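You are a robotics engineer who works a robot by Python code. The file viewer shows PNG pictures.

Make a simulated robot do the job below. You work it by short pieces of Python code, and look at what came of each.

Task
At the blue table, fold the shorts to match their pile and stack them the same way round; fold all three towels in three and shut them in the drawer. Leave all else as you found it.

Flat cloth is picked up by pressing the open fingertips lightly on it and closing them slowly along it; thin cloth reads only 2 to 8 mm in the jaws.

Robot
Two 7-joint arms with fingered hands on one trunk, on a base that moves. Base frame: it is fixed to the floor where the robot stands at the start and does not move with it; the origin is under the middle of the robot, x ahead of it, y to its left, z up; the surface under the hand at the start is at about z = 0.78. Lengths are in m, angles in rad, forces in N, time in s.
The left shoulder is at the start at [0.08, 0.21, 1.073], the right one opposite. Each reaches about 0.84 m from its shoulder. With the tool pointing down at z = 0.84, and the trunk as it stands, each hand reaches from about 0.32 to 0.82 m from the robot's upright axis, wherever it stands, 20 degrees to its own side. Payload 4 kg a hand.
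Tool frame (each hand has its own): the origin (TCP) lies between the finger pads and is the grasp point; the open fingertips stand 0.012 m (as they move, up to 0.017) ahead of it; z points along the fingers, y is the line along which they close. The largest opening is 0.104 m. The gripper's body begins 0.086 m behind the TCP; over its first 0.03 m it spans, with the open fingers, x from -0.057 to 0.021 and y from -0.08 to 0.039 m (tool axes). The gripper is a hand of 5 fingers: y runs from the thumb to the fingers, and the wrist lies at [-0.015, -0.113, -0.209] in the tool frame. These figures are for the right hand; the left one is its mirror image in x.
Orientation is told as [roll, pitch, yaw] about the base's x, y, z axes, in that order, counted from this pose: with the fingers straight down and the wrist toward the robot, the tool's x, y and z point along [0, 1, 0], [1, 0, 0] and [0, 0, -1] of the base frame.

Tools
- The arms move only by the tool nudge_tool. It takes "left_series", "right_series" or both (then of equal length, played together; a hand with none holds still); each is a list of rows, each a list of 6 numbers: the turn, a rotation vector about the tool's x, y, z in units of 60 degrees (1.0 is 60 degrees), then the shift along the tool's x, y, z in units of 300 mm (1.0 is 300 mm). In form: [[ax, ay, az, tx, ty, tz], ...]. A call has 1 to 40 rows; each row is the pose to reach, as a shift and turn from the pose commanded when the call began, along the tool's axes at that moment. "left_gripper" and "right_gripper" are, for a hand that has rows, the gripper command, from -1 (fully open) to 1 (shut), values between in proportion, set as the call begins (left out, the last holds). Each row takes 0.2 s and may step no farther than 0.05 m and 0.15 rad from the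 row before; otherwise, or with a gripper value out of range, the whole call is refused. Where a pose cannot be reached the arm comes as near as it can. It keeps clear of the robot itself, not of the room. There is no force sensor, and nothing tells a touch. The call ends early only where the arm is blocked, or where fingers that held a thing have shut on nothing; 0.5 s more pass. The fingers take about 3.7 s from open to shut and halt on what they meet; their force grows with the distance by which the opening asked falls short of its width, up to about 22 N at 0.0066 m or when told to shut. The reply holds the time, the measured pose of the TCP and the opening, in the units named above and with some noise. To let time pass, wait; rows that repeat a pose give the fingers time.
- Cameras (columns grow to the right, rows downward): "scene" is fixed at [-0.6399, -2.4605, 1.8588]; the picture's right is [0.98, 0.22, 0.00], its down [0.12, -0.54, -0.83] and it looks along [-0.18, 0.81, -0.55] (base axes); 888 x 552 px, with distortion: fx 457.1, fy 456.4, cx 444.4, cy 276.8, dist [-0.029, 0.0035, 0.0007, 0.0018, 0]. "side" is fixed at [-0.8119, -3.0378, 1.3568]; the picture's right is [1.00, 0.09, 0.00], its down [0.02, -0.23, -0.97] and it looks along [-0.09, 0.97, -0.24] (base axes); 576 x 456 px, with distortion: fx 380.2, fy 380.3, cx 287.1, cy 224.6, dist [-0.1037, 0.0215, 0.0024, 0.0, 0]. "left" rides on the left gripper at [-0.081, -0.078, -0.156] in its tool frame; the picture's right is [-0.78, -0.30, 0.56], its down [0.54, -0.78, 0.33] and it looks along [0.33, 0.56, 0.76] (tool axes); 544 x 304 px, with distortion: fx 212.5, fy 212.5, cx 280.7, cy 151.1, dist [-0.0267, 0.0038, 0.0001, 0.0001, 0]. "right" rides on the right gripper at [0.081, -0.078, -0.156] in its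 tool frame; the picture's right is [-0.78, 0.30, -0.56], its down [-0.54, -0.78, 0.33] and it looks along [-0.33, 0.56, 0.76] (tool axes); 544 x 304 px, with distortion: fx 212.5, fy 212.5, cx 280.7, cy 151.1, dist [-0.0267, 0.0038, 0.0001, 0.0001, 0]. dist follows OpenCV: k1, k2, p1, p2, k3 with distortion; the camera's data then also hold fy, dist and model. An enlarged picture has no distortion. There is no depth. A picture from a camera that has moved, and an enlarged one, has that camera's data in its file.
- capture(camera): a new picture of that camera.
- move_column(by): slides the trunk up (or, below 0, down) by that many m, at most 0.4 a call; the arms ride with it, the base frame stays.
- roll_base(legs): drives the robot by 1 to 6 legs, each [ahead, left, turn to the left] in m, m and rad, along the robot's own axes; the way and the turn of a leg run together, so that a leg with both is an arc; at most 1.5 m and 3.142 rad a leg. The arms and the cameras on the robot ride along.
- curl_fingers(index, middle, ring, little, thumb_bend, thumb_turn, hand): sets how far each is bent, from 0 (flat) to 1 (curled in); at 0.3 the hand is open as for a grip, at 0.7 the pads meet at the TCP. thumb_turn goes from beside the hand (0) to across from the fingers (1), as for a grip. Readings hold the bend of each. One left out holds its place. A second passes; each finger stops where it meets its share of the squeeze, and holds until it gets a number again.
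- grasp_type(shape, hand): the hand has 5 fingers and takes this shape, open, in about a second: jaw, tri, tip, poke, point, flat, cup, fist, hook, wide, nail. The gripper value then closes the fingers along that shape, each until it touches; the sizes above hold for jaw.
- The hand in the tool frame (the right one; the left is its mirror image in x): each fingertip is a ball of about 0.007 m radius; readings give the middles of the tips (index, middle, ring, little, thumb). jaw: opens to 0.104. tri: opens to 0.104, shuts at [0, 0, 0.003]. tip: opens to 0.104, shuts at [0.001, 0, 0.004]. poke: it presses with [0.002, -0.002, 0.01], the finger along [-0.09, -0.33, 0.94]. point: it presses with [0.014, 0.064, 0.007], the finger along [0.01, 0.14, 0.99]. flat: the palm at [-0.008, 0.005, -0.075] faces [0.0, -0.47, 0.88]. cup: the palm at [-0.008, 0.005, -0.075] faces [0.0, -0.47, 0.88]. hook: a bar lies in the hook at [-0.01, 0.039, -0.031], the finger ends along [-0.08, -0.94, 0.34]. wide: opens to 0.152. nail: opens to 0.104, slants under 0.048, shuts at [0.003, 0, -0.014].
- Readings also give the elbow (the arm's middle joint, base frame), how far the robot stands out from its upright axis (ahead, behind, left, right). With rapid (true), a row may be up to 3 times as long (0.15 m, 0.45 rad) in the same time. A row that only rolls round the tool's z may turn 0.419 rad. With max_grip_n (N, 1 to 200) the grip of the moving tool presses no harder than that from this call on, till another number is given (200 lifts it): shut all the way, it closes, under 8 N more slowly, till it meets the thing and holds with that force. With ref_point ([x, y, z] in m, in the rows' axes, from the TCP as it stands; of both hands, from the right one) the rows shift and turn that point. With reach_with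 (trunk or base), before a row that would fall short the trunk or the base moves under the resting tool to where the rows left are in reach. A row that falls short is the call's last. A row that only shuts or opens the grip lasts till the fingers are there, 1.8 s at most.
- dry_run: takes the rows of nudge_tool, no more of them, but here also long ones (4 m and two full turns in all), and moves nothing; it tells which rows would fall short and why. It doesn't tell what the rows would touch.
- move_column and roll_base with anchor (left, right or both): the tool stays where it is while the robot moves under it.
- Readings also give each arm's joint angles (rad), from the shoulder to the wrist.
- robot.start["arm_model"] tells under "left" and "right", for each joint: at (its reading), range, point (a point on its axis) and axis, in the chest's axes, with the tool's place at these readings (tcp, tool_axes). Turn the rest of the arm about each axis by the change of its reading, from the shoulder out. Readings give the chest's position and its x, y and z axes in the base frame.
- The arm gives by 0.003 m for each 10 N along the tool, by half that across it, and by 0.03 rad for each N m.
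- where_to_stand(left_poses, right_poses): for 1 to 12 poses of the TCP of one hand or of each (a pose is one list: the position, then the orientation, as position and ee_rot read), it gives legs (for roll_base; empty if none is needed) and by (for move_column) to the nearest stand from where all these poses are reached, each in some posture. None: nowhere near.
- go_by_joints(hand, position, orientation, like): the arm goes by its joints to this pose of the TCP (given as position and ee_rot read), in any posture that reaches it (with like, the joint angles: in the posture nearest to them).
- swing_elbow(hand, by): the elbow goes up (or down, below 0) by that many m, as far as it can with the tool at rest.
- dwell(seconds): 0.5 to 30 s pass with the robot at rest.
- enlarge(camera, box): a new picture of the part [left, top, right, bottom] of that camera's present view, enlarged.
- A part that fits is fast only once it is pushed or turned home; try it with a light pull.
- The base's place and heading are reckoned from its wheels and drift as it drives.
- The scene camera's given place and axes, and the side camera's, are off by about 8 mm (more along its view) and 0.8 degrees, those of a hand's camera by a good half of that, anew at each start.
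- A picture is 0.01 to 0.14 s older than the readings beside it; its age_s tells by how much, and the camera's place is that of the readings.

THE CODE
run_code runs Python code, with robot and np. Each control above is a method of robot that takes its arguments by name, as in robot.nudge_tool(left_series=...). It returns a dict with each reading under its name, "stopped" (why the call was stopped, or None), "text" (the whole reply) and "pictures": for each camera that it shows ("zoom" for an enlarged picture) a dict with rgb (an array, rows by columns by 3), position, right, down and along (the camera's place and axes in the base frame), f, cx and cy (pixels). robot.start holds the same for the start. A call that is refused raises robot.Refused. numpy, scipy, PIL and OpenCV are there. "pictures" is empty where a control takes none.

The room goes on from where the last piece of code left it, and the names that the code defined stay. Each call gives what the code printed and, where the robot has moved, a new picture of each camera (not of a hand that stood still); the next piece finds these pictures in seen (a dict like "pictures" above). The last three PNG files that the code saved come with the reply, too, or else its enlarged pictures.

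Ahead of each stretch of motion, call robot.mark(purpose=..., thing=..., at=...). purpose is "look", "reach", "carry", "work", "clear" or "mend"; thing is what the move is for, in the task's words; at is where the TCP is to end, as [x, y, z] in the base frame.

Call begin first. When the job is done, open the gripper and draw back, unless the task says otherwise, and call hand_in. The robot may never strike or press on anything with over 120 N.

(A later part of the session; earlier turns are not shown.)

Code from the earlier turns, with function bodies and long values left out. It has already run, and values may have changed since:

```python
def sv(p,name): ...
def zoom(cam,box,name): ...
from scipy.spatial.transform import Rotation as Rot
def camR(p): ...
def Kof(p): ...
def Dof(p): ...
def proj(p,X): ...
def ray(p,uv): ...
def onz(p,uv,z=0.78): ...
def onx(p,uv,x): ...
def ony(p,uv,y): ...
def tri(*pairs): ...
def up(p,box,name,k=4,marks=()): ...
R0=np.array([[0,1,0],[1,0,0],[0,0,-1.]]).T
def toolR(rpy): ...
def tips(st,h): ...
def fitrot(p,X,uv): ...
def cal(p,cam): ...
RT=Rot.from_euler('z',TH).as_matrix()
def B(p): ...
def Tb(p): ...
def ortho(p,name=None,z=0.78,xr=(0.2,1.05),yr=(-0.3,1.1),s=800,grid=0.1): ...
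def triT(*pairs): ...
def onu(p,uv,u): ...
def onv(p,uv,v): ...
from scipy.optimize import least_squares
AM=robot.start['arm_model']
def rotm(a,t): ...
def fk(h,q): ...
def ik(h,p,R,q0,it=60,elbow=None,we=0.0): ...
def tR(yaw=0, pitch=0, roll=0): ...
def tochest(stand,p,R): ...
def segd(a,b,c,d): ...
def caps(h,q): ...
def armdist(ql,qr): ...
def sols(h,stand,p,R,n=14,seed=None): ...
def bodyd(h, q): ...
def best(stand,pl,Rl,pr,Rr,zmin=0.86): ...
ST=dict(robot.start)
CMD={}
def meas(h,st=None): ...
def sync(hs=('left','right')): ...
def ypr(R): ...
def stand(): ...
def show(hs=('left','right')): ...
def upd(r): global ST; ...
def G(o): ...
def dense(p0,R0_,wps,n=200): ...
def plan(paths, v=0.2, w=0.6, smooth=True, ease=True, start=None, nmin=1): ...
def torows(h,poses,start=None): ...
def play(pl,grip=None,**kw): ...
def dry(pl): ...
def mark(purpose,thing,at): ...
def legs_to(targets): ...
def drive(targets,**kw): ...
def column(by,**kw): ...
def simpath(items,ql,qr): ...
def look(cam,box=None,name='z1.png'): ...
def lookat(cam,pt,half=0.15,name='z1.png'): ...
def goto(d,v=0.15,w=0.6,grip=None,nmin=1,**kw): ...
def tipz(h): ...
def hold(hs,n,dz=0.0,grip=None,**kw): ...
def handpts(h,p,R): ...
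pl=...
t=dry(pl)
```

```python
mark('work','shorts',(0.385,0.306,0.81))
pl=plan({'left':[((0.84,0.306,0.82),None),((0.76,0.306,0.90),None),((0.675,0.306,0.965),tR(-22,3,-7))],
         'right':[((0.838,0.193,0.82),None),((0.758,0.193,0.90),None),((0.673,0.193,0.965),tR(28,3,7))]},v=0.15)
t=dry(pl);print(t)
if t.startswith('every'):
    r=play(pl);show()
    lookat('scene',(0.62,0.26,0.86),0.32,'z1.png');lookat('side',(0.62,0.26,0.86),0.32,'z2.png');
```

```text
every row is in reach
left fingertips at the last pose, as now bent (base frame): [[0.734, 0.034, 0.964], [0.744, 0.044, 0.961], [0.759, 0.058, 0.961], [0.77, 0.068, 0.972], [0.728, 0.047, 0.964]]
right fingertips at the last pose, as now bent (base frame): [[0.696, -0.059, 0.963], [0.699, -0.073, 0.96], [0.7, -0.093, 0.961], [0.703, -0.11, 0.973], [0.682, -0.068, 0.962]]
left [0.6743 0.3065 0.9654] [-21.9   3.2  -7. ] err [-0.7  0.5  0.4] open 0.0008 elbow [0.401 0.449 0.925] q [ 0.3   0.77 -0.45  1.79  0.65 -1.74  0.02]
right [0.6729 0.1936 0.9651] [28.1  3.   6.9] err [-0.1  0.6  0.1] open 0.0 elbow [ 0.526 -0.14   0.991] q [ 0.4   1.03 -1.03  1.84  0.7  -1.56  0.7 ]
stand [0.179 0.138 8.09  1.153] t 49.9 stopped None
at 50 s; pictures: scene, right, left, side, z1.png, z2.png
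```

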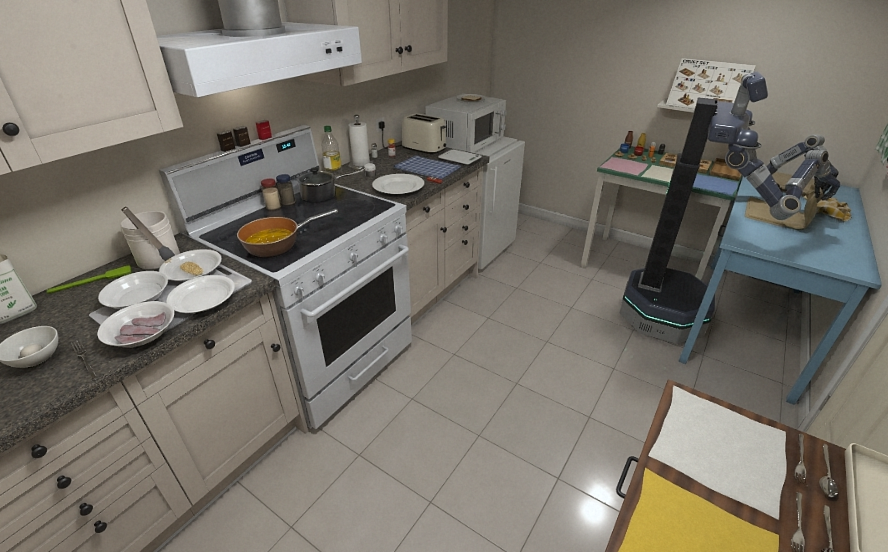

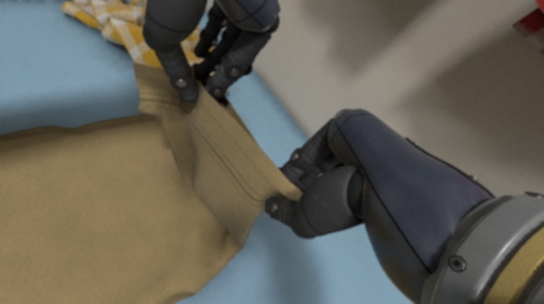

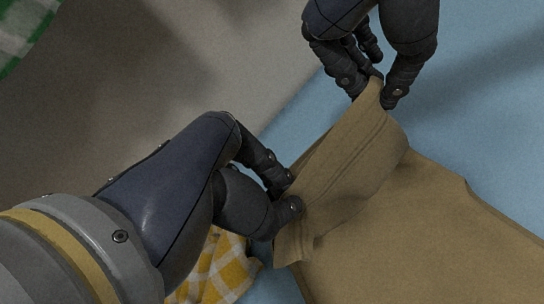

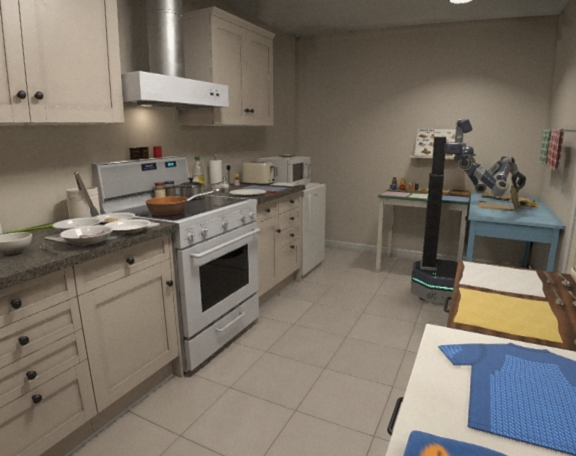

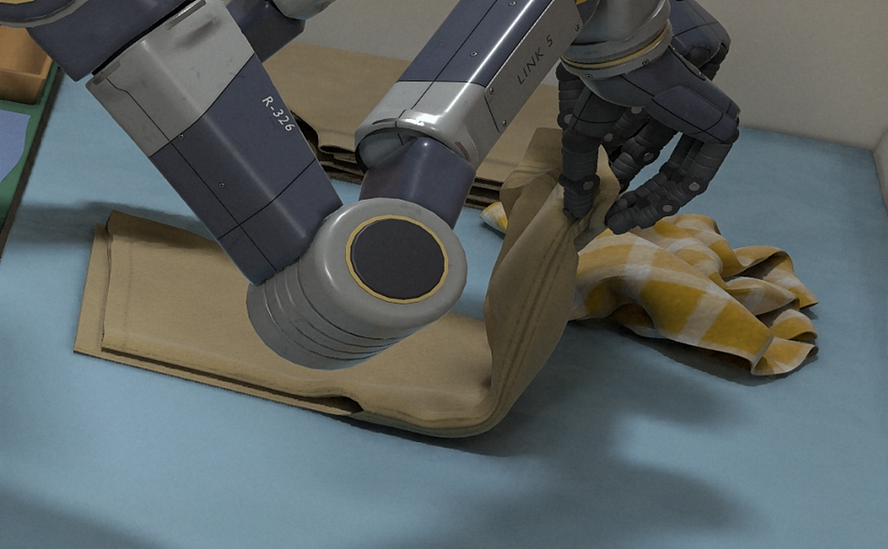

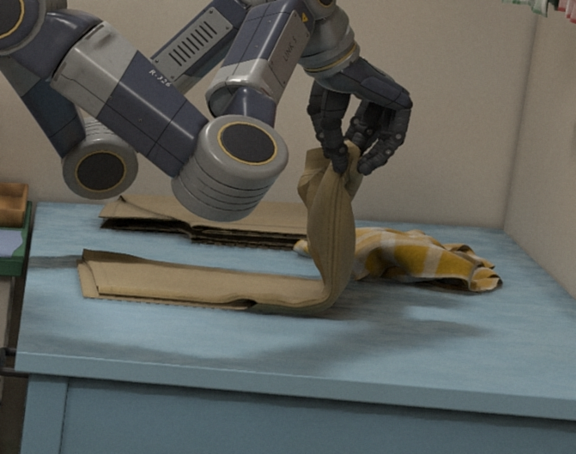

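```python
r=drive([(0.0,0.138,8.09)]);show()
Zx=lookat('scene',(0.52,0.26,0.84),0.3,'z1.png');Zy=lookat('side',(0.52,0.26,0.86),0.3,'z2.png')
ortho(Zx,'o1.png',z=0.784,xr=(0.3,0.8),yr=(0.05,0.55),s=1400,grid=0.05);
```

```text
left [0.4952 0.3082 0.9648] [-21.8   3.   -7. ] err [0. 0. 0.] open 0.0008 elbow [0.221 0.45  0.925] q [ 0.3   0.77 -0.45  1.79  0.65 -1.74  0.02]
right [0.4935 0.1952 0.9649] [28.2  2.9  7. ] err [0. 0. 0.] open 0.0 elbow [ 0.348 -0.138  0.991] q [ 0.4   1.03 -1.03  1.84  0.7  -1.56  0.7 ]
stand [-2.000e-03  1.400e-01  7.980e+00  1.153e+00] t 52.3 stopped None
at 53 s; pictures: scene, right, left, side, z1.png, z2.png, o1.png
```

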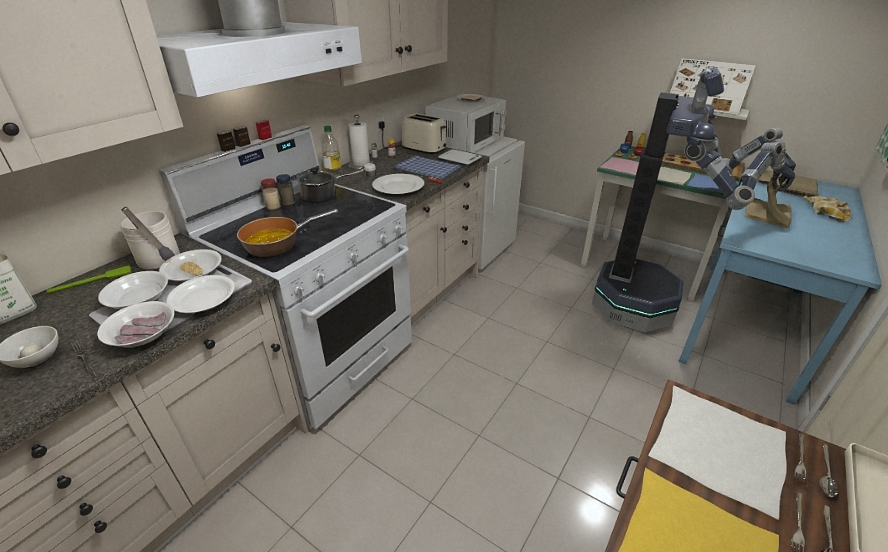

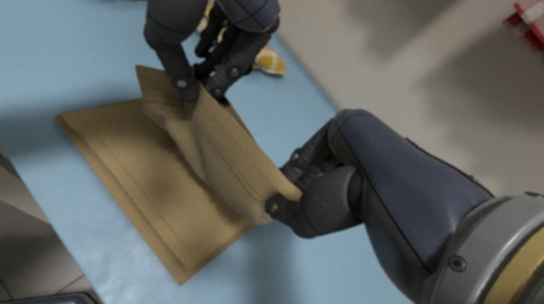

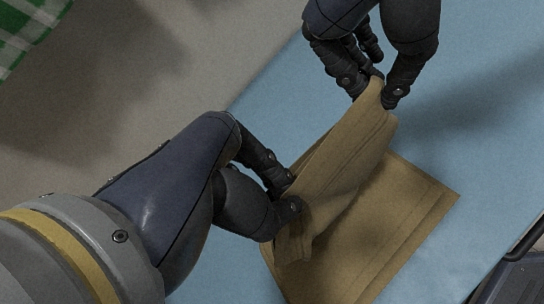

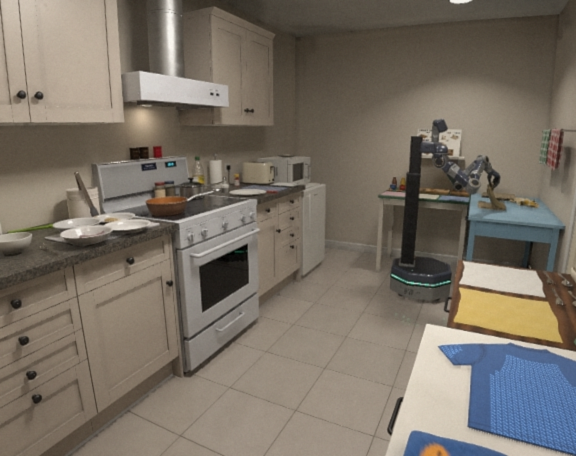

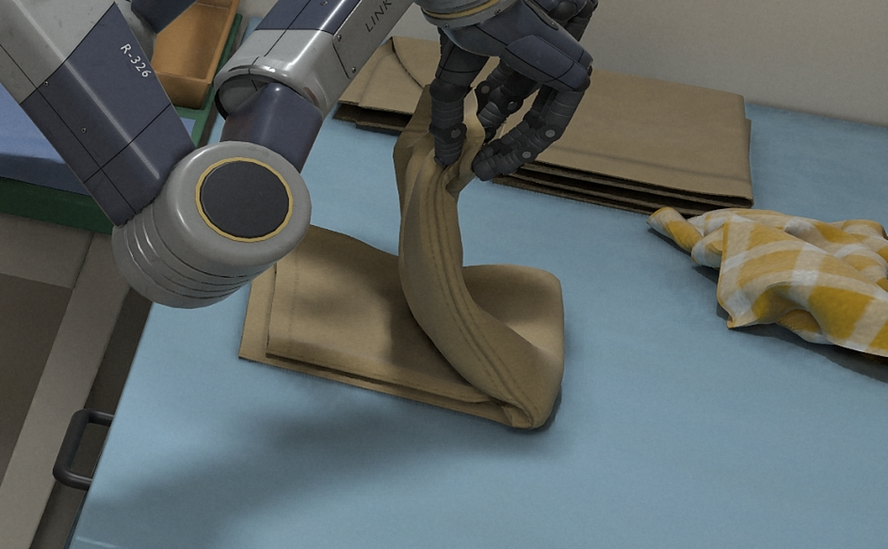

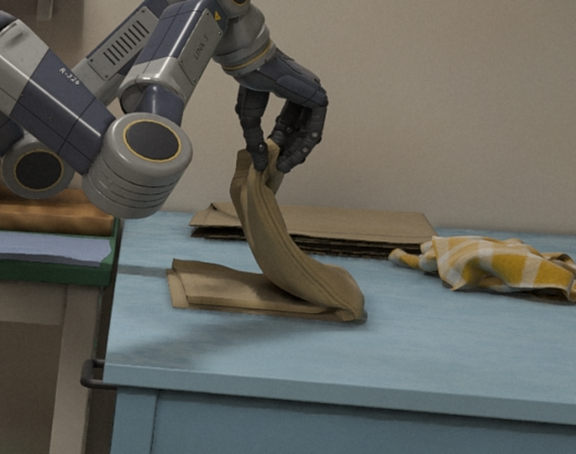

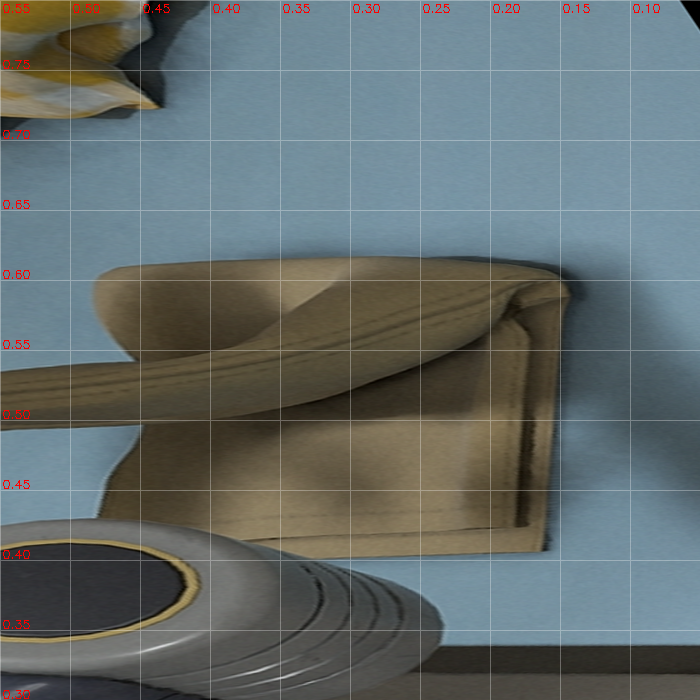

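```python
print(Tb(onz(seen['right'],(57,117),0.784)).round(3),Tb(onz(seen['right'],(181,283),0.784)).round(3),Tb(onz(seen['left'],(460,196),0.784)).round(3))
pl=plan({'left':[((0.435,0.308,0.885),tR(-22,12,-7)),((0.396,0.308,0.818),tR(-22,24,-7))],
         'right':[((0.433,0.195,0.885),tR(28,12,7)),((0.394,0.195,0.818),tR(28,24,7))]},v=0.12)
t=dry(pl);print(t)
ql,e=ik('left',*tochest(stand(),*pl['left'][-1]),ST['left_joint angles']);qr,e2=ik('right',*tochest(stand(),*pl['right'][-1]),ST['right_joint angles']);print(e,e2,armdist(ql,qr),fk('left',ql)[2][3]+[0,0,stand()[3]])
```

```text
[0.394 0.453 0.784] [0.405 0.173 0.784] [0.405 0.17  0.784]
every row is in reach
left fingertips at the last pose, as now bent (base frame): [[0.476, 0.137, 0.815], [0.486, 0.147, 0.814], [0.501, 0.16, 0.814], [0.51, 0.173, 0.825], [0.47, 0.149, 0.811]]
right fingertips at the last pose, as now bent (base frame): [[0.439, 0.044, 0.815], [0.441, 0.026, 0.813], [0.442, 0.011, 0.814], [0.441, -0.007, 0.826], [0.427, 0.035, 0.81]]
0.000178111678411008 0.00018843382383922663 0.05872844992821809 [-6.41900425e-04  1.63703430e-01  8.66740516e-01]
at 53 s; pictures: scene, side
```

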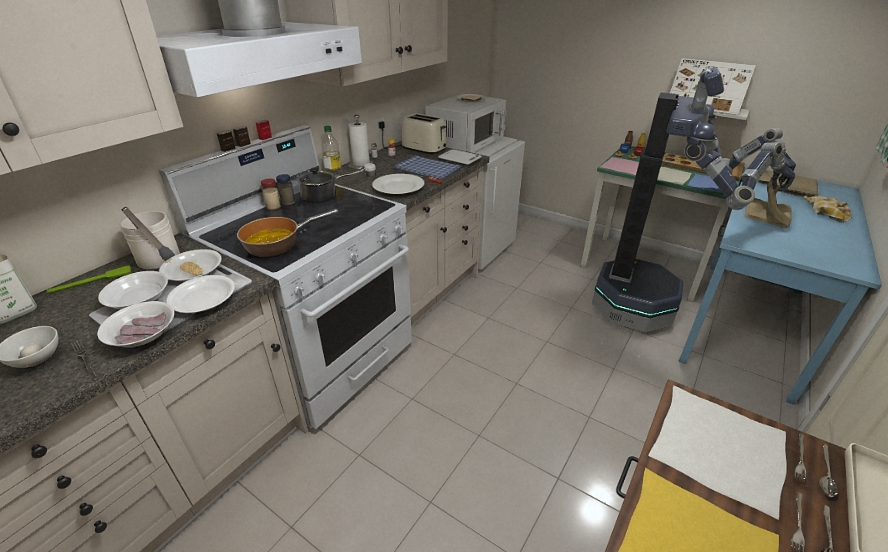

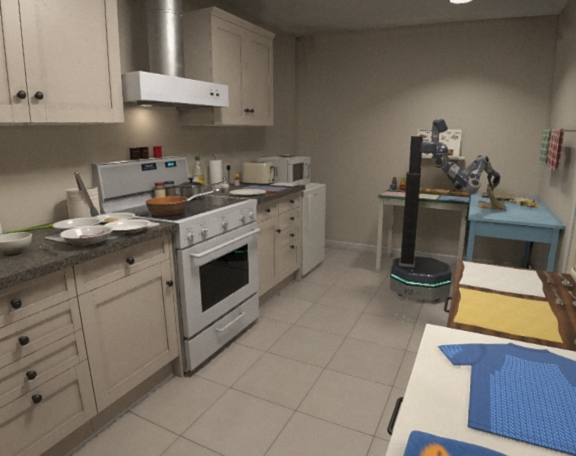

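```python
pl=plan({'left':[((0.432,0.297,0.885),tR(-22,12,-7)),((0.391,0.290,0.818),tR(-20,24,-7))],
         'right':[((0.433,0.184,0.885),tR(28,12,7)),((0.394,0.177,0.818),tR(26,24,7))]},v=0.12)
t=dry(pl);print(t)
if t.startswith('every'):
    r=play(pl);show()
    Zx=lookat('scene',(0.48,0.26,0.82),0.26,'z1.png');Zy=lookat('side',(0.48,0.26,0.84),0.26,'z2.png')
    ortho(Zx,'o1.png',z=0.795,xr=(0.3,0.7),yr=(0.05,0.55),s=1400,grid=0.05);
```

```text
every row is in reach
left fingertips at the last pose, as now bent (base frame): [[0.465, 0.122, 0.815], [0.475, 0.132, 0.814], [0.489, 0.146, 0.814], [0.497, 0.159, 0.825], [0.459, 0.133, 0.811]]
right fingertips at the last pose, as now bent (base frame): [[0.433, 0.027, 0.816], [0.434, 0.009, 0.813], [0.435, -0.006, 0.814], [0.433, -0.024, 0.826], [0.421, 0.019, 0.81]]
left [0.3909 0.2894 0.8186] [-19.7  24.1  -7.2] err [-0.1 -0.6  0.6] open 0.0006 elbow [-0.044  0.295  0.875] q [ 0.53 -0.32 -0.38  2.1   0.69 -1.05 -0.8 ]
right [0.3936 0.1765 0.8179] [26.2 24.   7. ] err [-0.4 -0.5 -0.1] open 0.0 elbow [ 0.145 -0.221  0.904] q [ 1.4   0.55 -2.34  2.11 -0.37 -0.88  1.01]
stand [-2.000e-03  1.400e-01  7.980e+00  1.153e+00] t 54.8 stopped None
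at 55 s; pictures: scene, right, left, side, z1.png, z2.png, o1.png
```

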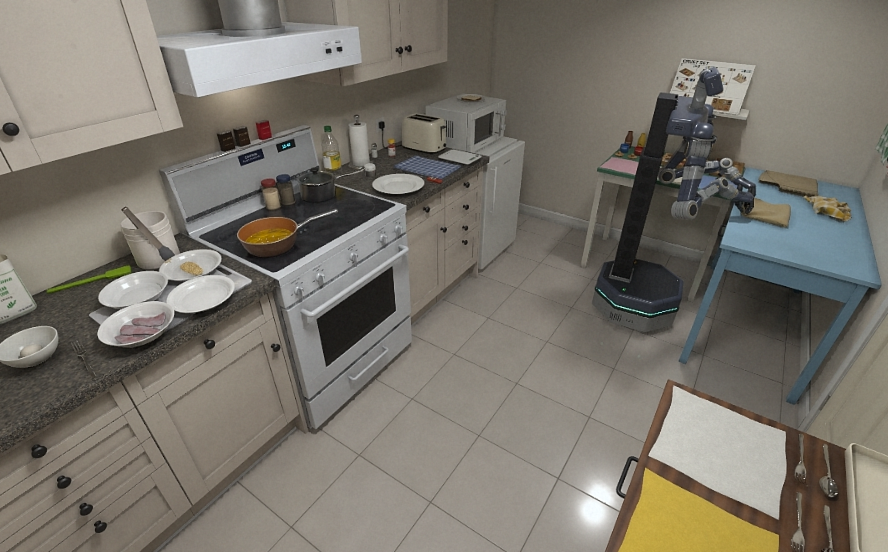

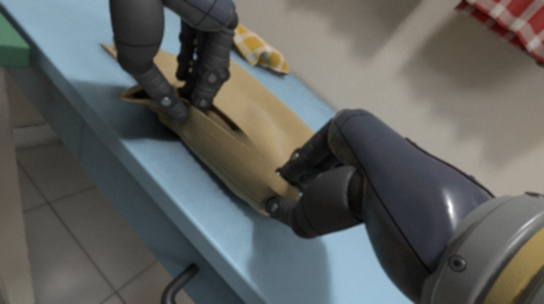

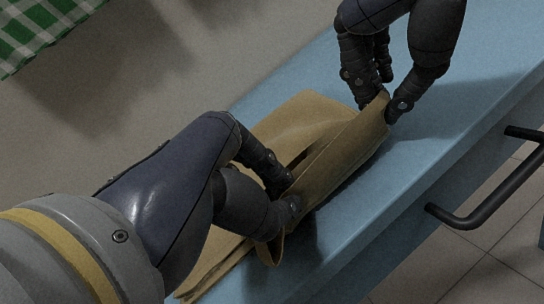

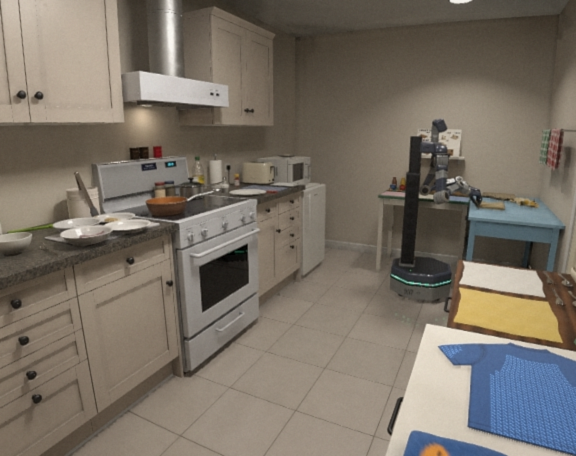

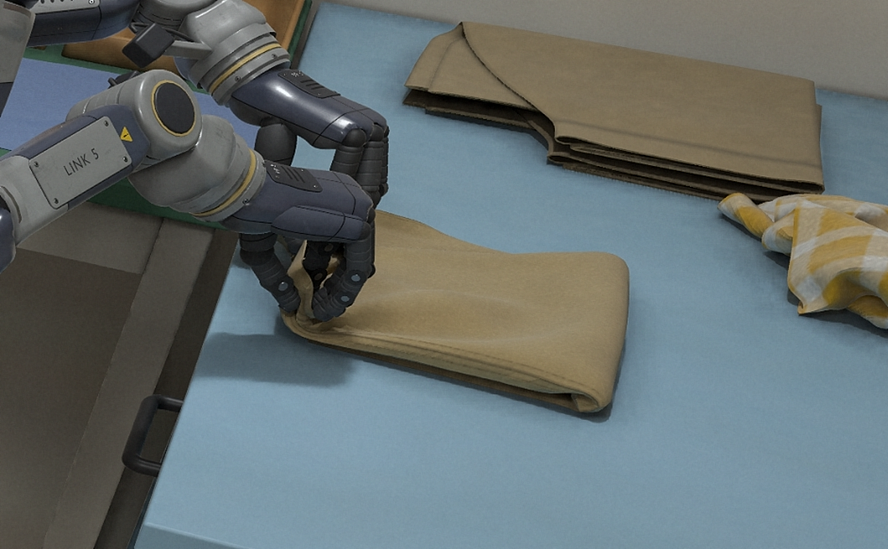

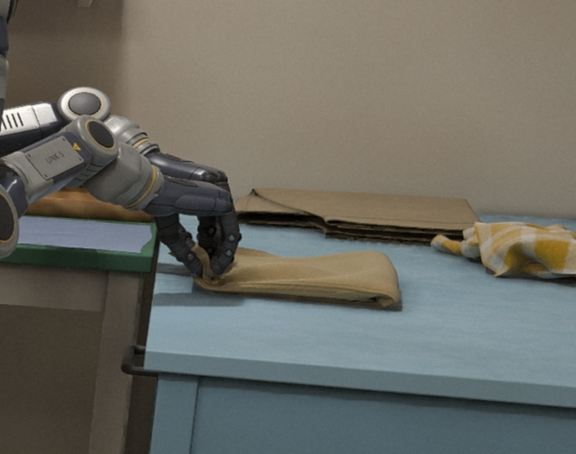

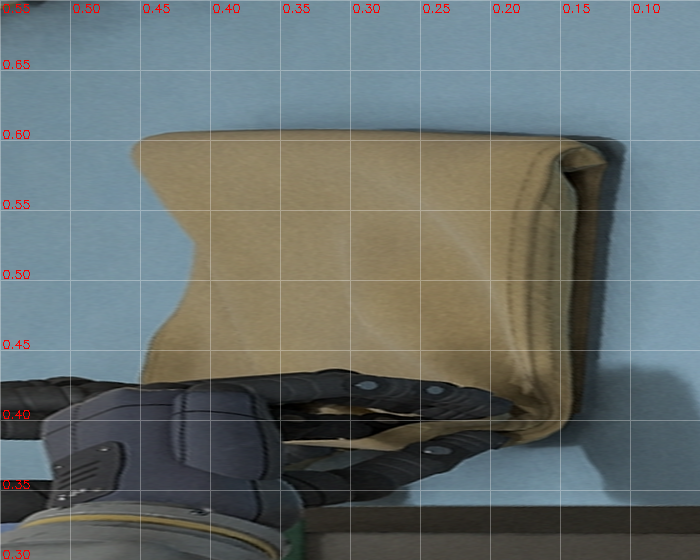

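```python
mark('clear','shorts',(0.40,0.31,0.90))
pl=plan({'left':[((0.385,0.290,0.823),tR(-20,22,-7)),((0.358,0.296,0.835),tR(-20,12,-6)),((0.36,0.31,0.885),tR(-18,2,-4))],
         'right':[((0.388,0.177,0.823),tR(26,22,7)),((0.361,0.171,0.835),tR(24,12,6)),((0.363,0.165,0.885),tR(20,2,4))]},v=0.05,w=0.25)
t=dry(pl);print(t,len(pl['left']))
if t.startswith('every'):
    r=play(pl,grip={'left':G(0.07),'right':G(0.07)});show()
    Zx=lookat('scene',(0.48,0.26,0.82),0.26,'z1.png')
    ortho(look('right',name=None),'o2.png',z=0.795,xr=(0.25,0.7),yr=(0.05,0.55),s=1400,grid=0.05)
    ortho(look('left',name=None),'o3.png',z=0.795,xr=(0.25,0.7),yr=(0.05,0.55),s=1400,grid=0.05)
```

```text
every row is in reach
left fingertips at the last pose, as now bent (base frame): [[0.444, 0.152, 0.883], [0.452, 0.163, 0.882], [0.465, 0.178, 0.882], [0.476, 0.189, 0.894], [0.436, 0.164, 0.884]]
right fingertips at the last pose, as now bent (base frame): [[0.399, 0.027, 0.882], [0.398, 0.009, 0.88], [0.397, -0.006, 0.882], [0.398, -0.023, 0.895], [0.385, 0.02, 0.882]] 11
left [0.3603 0.3093 0.8848] [-18.    2.2  -4.3] err [ 0.3 -0.7 -0.2] open 0.0692 elbow [0.065 0.381 0.853] q [ 0.43  0.14 -0.52  2.28  0.35 -1.74 -0.14]
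right [0.3626 0.1653 0.8851] [20.1  2.2  4. ] err [-0.4  0.3  0.1] open 0.0693 elbow [0.055 0.04  0.873] q [ 1.39 -0.39 -1.9   2.25 -0.43 -1.63  0.02]
stand [-2.000e-03  1.400e-01  7.980e+00  1.153e+00] t 58.0 stopped None
at 58 s; pictures: scene, right, left, side, z1.png, o2.png, o3.png
```

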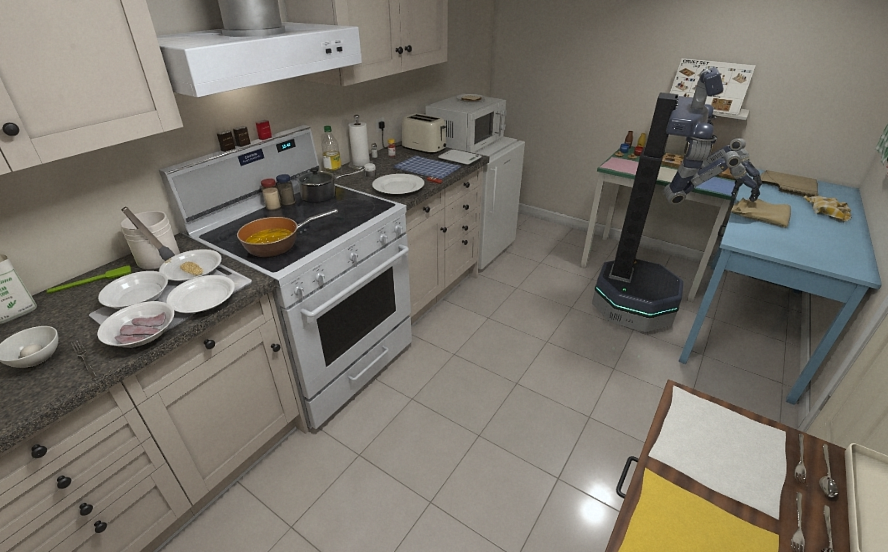

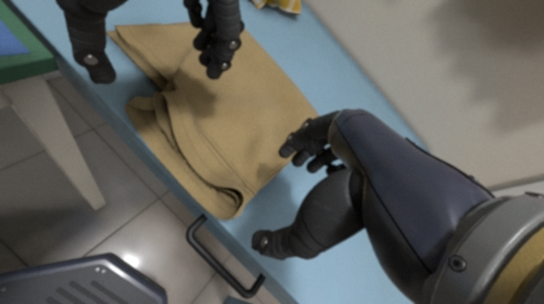

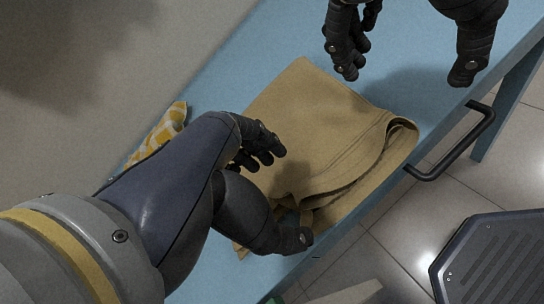

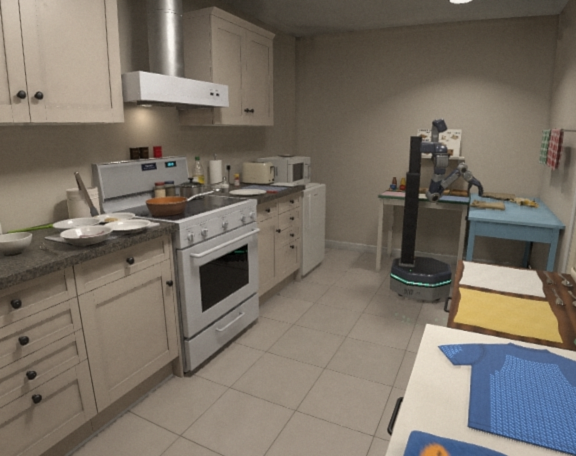

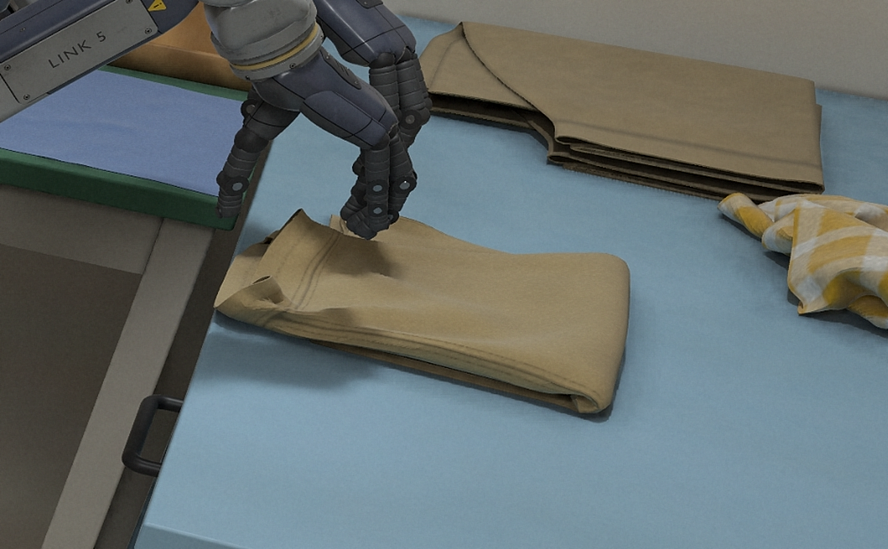

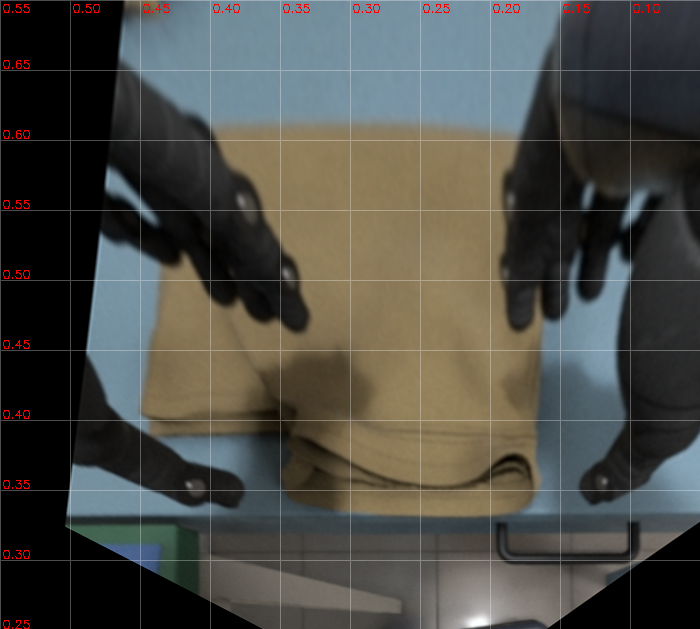

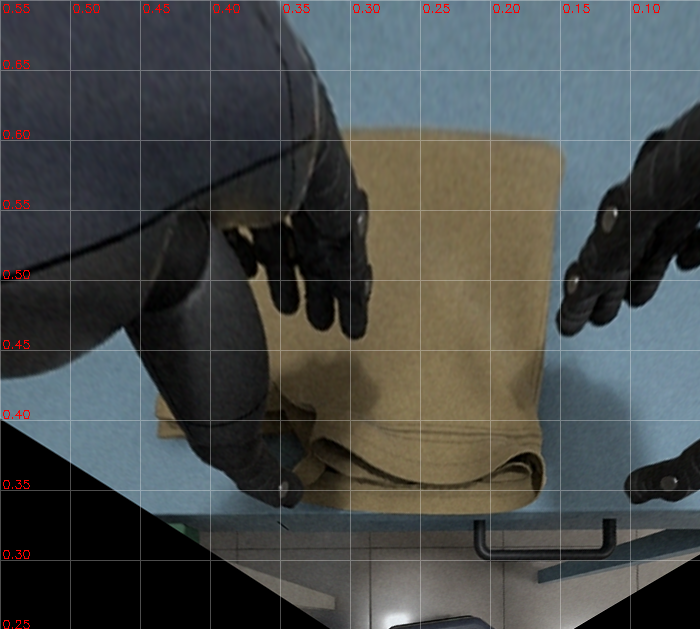

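```python
lookat('right',(0.39,0.28,0.80),0.16,'z1.png')
Zg=look('scene',[590,50,800,200],'z2.png')
Zg2=look('side',[370,120,500,223],'z3.png')
```

```text
at 58 s; pictures: z1.png, z2.png, z3.png
```

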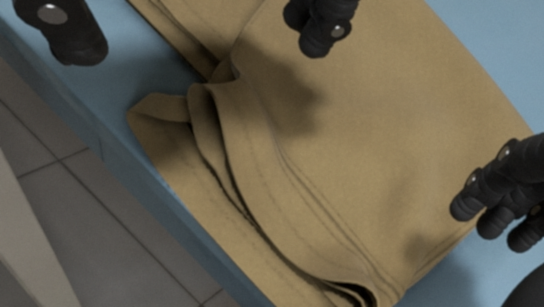

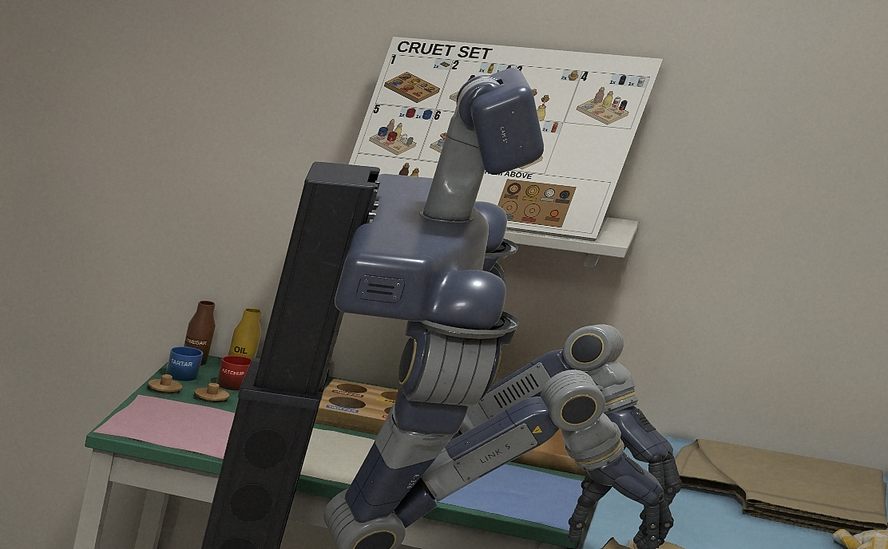

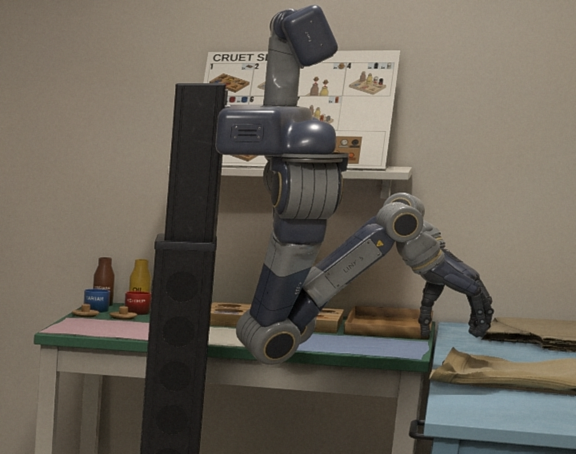

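```python
print('shelf',triT((Zg,(627,247)),(Zg2,(411,173))))
print('card tr',triT((Zg,(662,58)),(Zg2,(400,51))))
print('bottles',triT((Zg,(205,302)),(Zg2,(104,258))),triT((Zg,(252,308)),(Zg2,(140,260))))
print('green FL',triT((Zg,(86,436)),(Zg2,(34,335))),'FR',triT((Zg,(578,540)),(Zg2,(430,364))))
print('tray front',[Tb(onz(Zg2,q,0.765)).round(3) for q in [(344,335),(425,338),(340,333),(210,326)]], Tb(onz(Zg,(385,432),0.765)).round(3))
print('pile', [Tb(onz(Zx,q,0.806)).round(3) for q in [(462,22),(814,78),(821,176),(556,138),(404,88),(532,110)]])
for stand_ in [(-0.02,0.47,60,1.13),(-0.02,0.50,70,1.13),(-0.03,0.52,80,1.13),(0.0,0.45,50,1.13)]:
  for pit in (0,10,20):
    print(stand_,pit,best(stand_,(0.495,0.925,0.83),tR(50,pit),(0.69,0.925,0.83),tR(75,pit),0.88))
```

```text
shelf (array([0.246, 0.888, 1.127]), array([0.0013, 0.0013]))
card tr (array([0.192, 1.065, 1.397]), array([0.0017, 0.0017]))
bottles (array([-0.456,  1.051,  0.882]), array([0.0015, 0.0015])) (array([-0.367,  1.073,  0.879]), array([0.0002, 0.0002]))
green FL (array([-0.492,  0.482,  0.762]), array([0.0022, 0.0022])) FR (array([0.332, 0.454, 0.766]), array([0.0019, 0.0019]))
tray front [array([0.149, 0.777, 0.765]), array([0.316, 0.813, 0.765]), array([0.139, 0.803, 0.765]), array([-0.144,  0.778,  0.765])] [-0.031  0.809  0.765]
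pile [array([0.454, 0.955, 0.806]), array([0.728, 0.97 , 0.806]), array([0.731, 0.706, 0.806]), array([0.541, 0.677, 0.806]), array([0.422, 0.736, 0.806]), array([0.521, 0.74 , 0.806])]
(-0.02, 0.47, 60, 1.13) 0 (0, 0)
(-0.02, 0.47, 60, 1.13) 10 (np.float64(0.048), array([-0.67,  1.27, -0.55,  0.24, -0.07, -0.86,  0.87]), array([ 0.51,  1.31, -1.  ,  0.24,  1.55, -0.8 , -0.85]))
(-0.02, 0.47, 60, 1.13) 20 (np.float64(0.054), array([-0.59,  1.14, -0.79,  0.49, -0.15, -0.87,  1.11]), array([ 0.62,  1.16, -0.85,  0.46,  1.5 , -0.7 , -0.92]))
(-0.02, 0.5, 70, 1.13) 0 (0, 12)
(-0.02, 0.5, 70, 1.13) 10 (0, 14)
(-0.02, 0.5, 70, 1.13) 20 (np.float64(0.054), array([-0.94,  1.29, -0.3 ,  0.08, -0.6 , -0.68,  1.13]), array([ 1.08,  1.07, -1.04,  0.8 ,  1.51, -0.73, -0.8 ]))
(-0.03, 0.52, 80, 1.13) 0 (0, 11)
(-0.03, 0.52, 80, 1.13) 10 (0, 9)
(-0.03, 0.52, 80, 1.13) 20 (0, 12)
(0.0, 0.45, 50, 1.13) 0 (13, 0)
(0.0, 0.45, 50, 1.13) 10 (14, 0)
(0.0, 0.45, 50, 1.13) 20 (14, 0)
at 58 s; pictures: none, as the robot has not moved
```

```python
mark('reach','shorts',(0.593,0.378,0.793))
pl=plan({'left':[((0.52,0.36,0.885),tR(-24,-2,-3)),((0.593,0.378,0.85),tR(-28,-4,-2))],
         'right':[((0.52,0.18,0.885),tR(6,-2,3)),((0.583,0.19,0.85),tR(-4,-4,3))]},v=0.2)
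t=dry(pl);print(t,len(pl['left']))
if t.startswith('every'):
    r=play(pl);show()
    Zx=lookat('scene',(0.52,0.26,0.82),0.26,'z1.png')
    ortho(look('right',name=None),'o2.png',z=0.797,xr=(0.4,0.7),yr=(0.1,0.5),s=2000,grid=0.025)
    ortho(look('left',name=None),'o3.png',z=0.797,xr=(0.4,0.7),yr=(0.1,0.5),s=2000,grid=0.025)
```

```text
right hand would fall short: row 6, 7, 8 (row 6: joint 1, 2 at its end (1 is at the shoulder); short by 0.026 m and 0.052 rad; another posture of the arm reaches the last pose; with reach_with the robot looks for a place from which the rows are in reach)
left fingertips at the last pose, as now bent (base frame): [[0.713, 0.098, 0.844], [0.725, 0.109, 0.843], [0.739, 0.119, 0.847], [0.751, 0.127, 0.859], [0.662, 0.167, 0.851]]
right fingertips at the last pose, as now bent (base frame): [[0.652, -0.049, 0.844], [0.645, -0.065, 0.843], [0.638, -0.081, 0.846], [0.632, -0.095, 0.858], [0.572, -0.018, 0.85]] 8
at 58 s; pictures: scene, side
```

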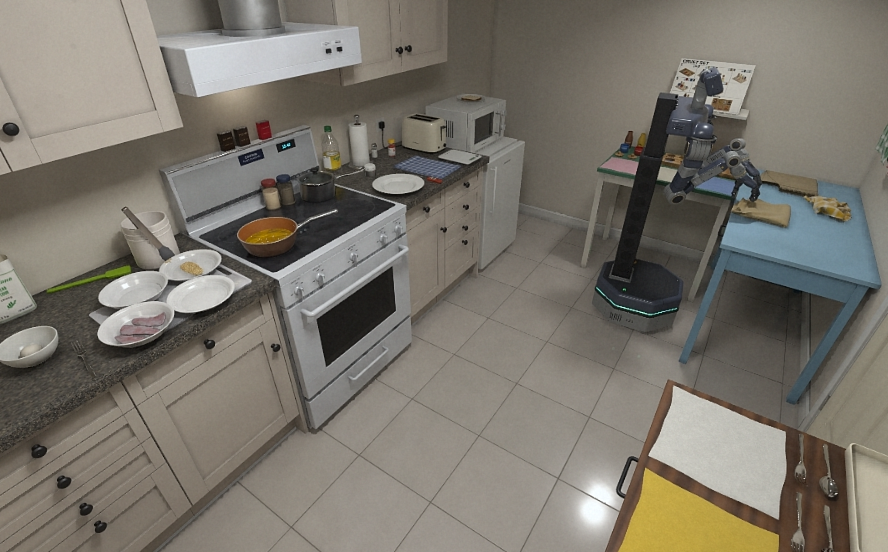

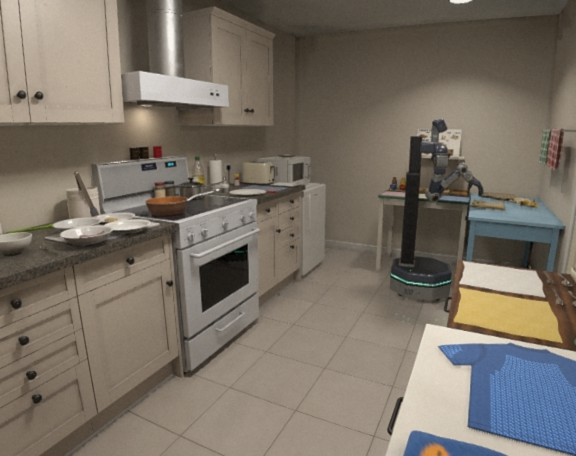

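```python
def base_pose(p,R):
    Rb=RT@R
    return [float(x) for x in B(p)],[float(x) for x in Rot.from_matrix(Rb@R0.T).as_euler('xyz')]
def fromchest(stand_,p):
    u,v,hd,z=stand_; return np.asarray(p)@Rot.from_euler('z',hd,degrees=True).as_matrix().T+[u,v,z]
def jpath(h,q1,n=9):
    q0=np.array(ST[h+'_joint angles']);o='left' if h=='right' else 'right';qo=np.array(ST[o+'_joint angles'])
    for s in np.linspace(0,1,n):
        q=q0+(q1-q0)*s;x,R,P,A=fk(h,q)
        print(fromchest(stand(),x).round(3),'elbow',fromchest(stand(),P[3]).round(2),'arm',round(armdist(q,qo) if h=='left' else armdist(qo,q),3),ypr(Rot.from_euler('z',stand()[2],degrees=True).as_matrix()@R))
def gojoints(h,p,R,like):
    pos,ori=base_pose(p,R)
    r=upd(robot.go_by_joints(hand=h,position=pos,orientation=ori,like=[float(x) for x in like]));sync([h]);return r
q1,e=ik('right',*tochest(stand(),(0.583,0.19,0.885),tR(-4,-4,3)),[0.3,0.7,-0.9,1.6,0.4,-1.5,0.4]);print(q1.round(2),e)
jpath('right',q1)
```

```text
[ 0.06  0.92 -0.78  1.35  0.21 -1.62  0.92] 0.0001105328636895206
[0.359 0.164 0.887] elbow [0.05 0.04 0.87] arm 0.008 [19.9  2.4  4. ]
[0.346 0.153 0.824] elbow [ 0.06 -0.01  0.86] arm 0.025 [21.2 -5.9 -0.1]
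[0.348 0.127 0.775] elbow [ 0.08 -0.05  0.85] arm 0.069 [ 19.7 -11.9  -4.7]
[0.368 0.099 0.745] elbow [ 0.11 -0.09  0.85] arm 0.083 [ 15.9 -14.9  -9.4]
[0.406 0.077 0.735] elbow [ 0.16 -0.11  0.86] arm 0.08 [ 11.1 -14.8 -12.9]
[0.456 0.072 0.745] elbow [ 0.21 -0.12  0.88] arm 0.081 [  6.2 -12.4 -13.9]
[0.508 0.089 0.775] elbow [ 0.26 -0.11  0.9 ] arm 0.087 [  1.9  -8.8 -11.6]
[0.553 0.129 0.823] elbow [ 0.3  -0.09  0.93] arm 0.094 [-1.6 -5.6 -5.8]
[0.583 0.19  0.885] elbow [ 0.34 -0.05  0.96] arm 0.119 [-4. -4.  3.]
at 58 s; pictures: none, as the robot has not moved
```

```python
q1,e=ik('right',*tochest(stand(),(0.44,0.13,0.93),tR(15,0,3)),[1.2,0.5,-1.5,2.1,0.1,-1.7,0.6]);print(q1.round(2),e)
jpath('right',q1)
```

```text
[ 0.47  0.78 -1.05  2.09  0.4  -1.83  0.78] 4.1901099913271976e-05
[0.359 0.164 0.887] elbow [0.05 0.04 0.87] arm 0.008 [19.9  2.4  4. ]
[0.347 0.151 0.854] elbow [ 0.06 -0.    0.86] arm 0.02 [20.7 -2.3  3. ]
[0.343 0.133 0.832] elbow [ 0.07 -0.04  0.85] arm 0.038 [20.4 -5.7  1.6]
[0.349 0.115 0.821] elbow [ 0.1  -0.08  0.85] arm 0.054 [19.4 -7.7  0.1]
[0.363 0.101 0.821] elbow [ 0.13 -0.11  0.86] arm 0.064 [18.  -8.4 -1.1]
[0.382 0.094 0.833] elbow [ 0.17 -0.13  0.87] arm 0.07 [16.5 -7.6 -1.7]
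[0.405 0.096 0.855] elbow [ 0.21 -0.14  0.89] arm 0.071 [15.4 -5.8 -1.3]
[0.425 0.108 0.888] elbow [ 0.25 -0.15  0.91] arm 0.071 [14.9 -3.1  0.2]
[0.44 0.13 0.93] elbow [ 0.29 -0.14  0.93] arm 0.075 [15. -0.  3.]
at 58 s; pictures: none, as the robot has not moved
```

```python
def ikfix(h,p,R,q0,j,val):
    rg=np.array(AM[h]['range']);idx=[i for i in range(7) if i!=j]
    def full(x):
        q=np.zeros(7);q[idx]=x;q[j]=val;return q
    def f(x):
        X,Rx,_,_=fk(h,full(x));return np.r_[p-X,0.3*Rot.from_matrix(R@Rx.T).as_rotvec()]
    s=least_squares(f,np.clip(np.array(q0)[idx],rg[idx,0]+0.05,rg[idx,1]-0.05),bounds=(rg[idx,0]+0.03,rg[idx,1]-0.03))
    return full(s.x),np.linalg.norm(s.fun)
def jsum(h,q1,n=15):
    q0=np.array(ST[h+'_joint angles'])
    X=np.array([fromchest(stand(),fk(h,q0+(q1-q0)*s)[0]) for s in np.linspace(0,1,n)]);return X.min(0).round(3),X.max(0).round(3)
for tgt in [(0.44,0.13,0.93),(0.44,0.13,0.97),(0.42,0.1,0.95)]:
  for v in (0.6,0.8,1.0):
    q1,e=ikfix('right',*tochest(stand(),tgt,tR(15,0,3)),[1.2,0.8,-1.5,2.1,0.1,-1.7,0.9],0,v);print(tgt,q1.round(2),round(e,4),jsum('right',q1))
```

```text
(0.44, 0.13, 0.93) [ 0.6   1.01 -1.28  2.09  0.6  -1.71  1.01] 0.0 (array([0.347, 0.099, 0.821]), array([0.44 , 0.164, 0.93 ]))
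(0.44, 0.13, 0.93) [ 0.8   1.4  -1.57  2.14  0.84 -1.34  1.26] 0.0242 (array([0.359, 0.098, 0.833]), array([0.439, 0.164, 0.928]))
(0.44, 0.13, 0.93) [ 1.    1.21 -1.57  2.21  0.75 -1.3   1.08] 0.0583 (array([0.359, 0.084, 0.848]), array([0.432, 0.164, 0.92 ]))
(0.44, 0.13, 0.97) [ 0.6   1.27 -1.27  2.08  0.83 -1.69  1.15] 0.0 (array([0.35 , 0.089, 0.823]), array([0.44 , 0.164, 0.97 ]))
(0.44, 0.13, 0.97) [ 0.8   1.77 -1.57  2.13  1.12 -1.18  1.37] 0.0239 (array([0.359, 0.086, 0.835]), array([0.44 , 0.164, 0.972]))
(0.44, 0.13, 0.97) [ 1.    1.8  -1.57  2.21  1.16 -1.02  1.29] 0.0596 (array([0.359, 0.069, 0.851]), array([0.435, 0.164, 0.977]))
(0.42, 0.1, 0.95) [ 0.6   0.86 -1.08  2.2   0.54 -1.89  0.83] 0.0 (array([0.345, 0.078, 0.833]), array([0.42 , 0.164, 0.95 ]))
(0.42, 0.1, 0.95) [ 0.8   1.61 -1.57  2.2   0.99 -1.33  1.38] 0.0012 (array([0.359, 0.087, 0.841]), array([0.42 , 0.164, 0.95 ]))
(0.42, 0.1, 0.95) [ 1.    1.57 -1.57  2.27  0.99 -1.21  1.26] 0.0346 (array([0.359, 0.069, 0.853]), array([0.419, 0.164, 0.95 ]))
at 58 s; pictures: none, as the robot has not moved
```

```python
try:
    r=gojoints('right',(0.45,0.12,0.93),tR(14,0,3),[0.55,0.9,-1.15,2.09,0.5,-1.78,0.9]);show()
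    pl=plan({'left':[((0.52,0.36,0.885),tR(-24,-2,-3)),((0.593,0.378,0.85),tR(-28,-4,-2))],
         'right':[((0.535,0.165,0.895),tR(4,-2,3)),((0.583,0.19,0.85),tR(-4,-4,3))]},v=0.2)
    t=dry(pl);print(t,len(pl['left']))
    if t.startswith('every'):
        r=play(pl);show()
        Zx=lookat('scene',(0.52,0.26,0.82),0.26,'z1.png')
        ortho(look('right',name=None),'o2.png',z=0.797,xr=(0.4,0.7),yr=(0.1,0.5),s=2000,grid=0.025)
        ortho(look('left',name=None),'o3.png',z=0.797,xr=(0.4,0.7),yr=(0.1,0.5),s=2000,grid=0.025)
except robot.Refused as e: print('refused',e)
```

```text
left [0.3605 0.3089 0.8851] [-18.    2.2  -4.2] err [ 0.5 -1.1  0.1] open 0.0692 elbow [0.064 0.381 0.854] q [ 0.44  0.14 -0.52  2.28  0.35 -1.74 -0.15]
right [0.4501 0.1199 0.9307] [14.  -0.   2.7] err [0. 0. 0.] open 0.0693 elbow [ 0.303 -0.161  0.95 ] q [ 0.55  0.85 -1.13  2.09  0.47 -1.8   0.85]
stand [-2.000e-03  1.400e-01  7.980e+00  1.153e+00] t 61.0 stopped None
every row is in reach
left fingertips at the last pose, as now bent (base frame): [[0.713, 0.098, 0.844], [0.725, 0.109, 0.843], [0.739, 0.119, 0.847], [0.751, 0.127, 0.859], [0.662, 0.167, 0.851]]
right fingertips at the last pose, as now bent (base frame): [[0.652, -0.049, 0.843], [0.645, -0.064, 0.842], [0.639, -0.08, 0.845], [0.633, -0.095, 0.857], [0.572, -0.017, 0.85]] 8
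left [0.5932 0.3777 0.8507] [-28.   -4.1  -2. ] err [ 0.2 -0.3  0.7] open 0.0692 elbow [0.24  0.457 0.944] q [ 0.29  0.86 -0.46  1.16  0.64 -1.43 -0.42]
right [0.5831 0.1909 0.8496] [-3.8 -4.1  3.1] err [ 0.1  0.9 -0.4] open 0.0693 elbow [ 0.346 -0.083  0.973] q [ 0.18  0.96 -1.04  1.35  0.34 -1.52  1.06]
stand [-2.000e-03  1.400e-01  7.980e+00  1.154e+00] t 63.0 stopped None
at 63 s; pictures: scene, right, left, side, z1.png, o2.png, o3.png
```

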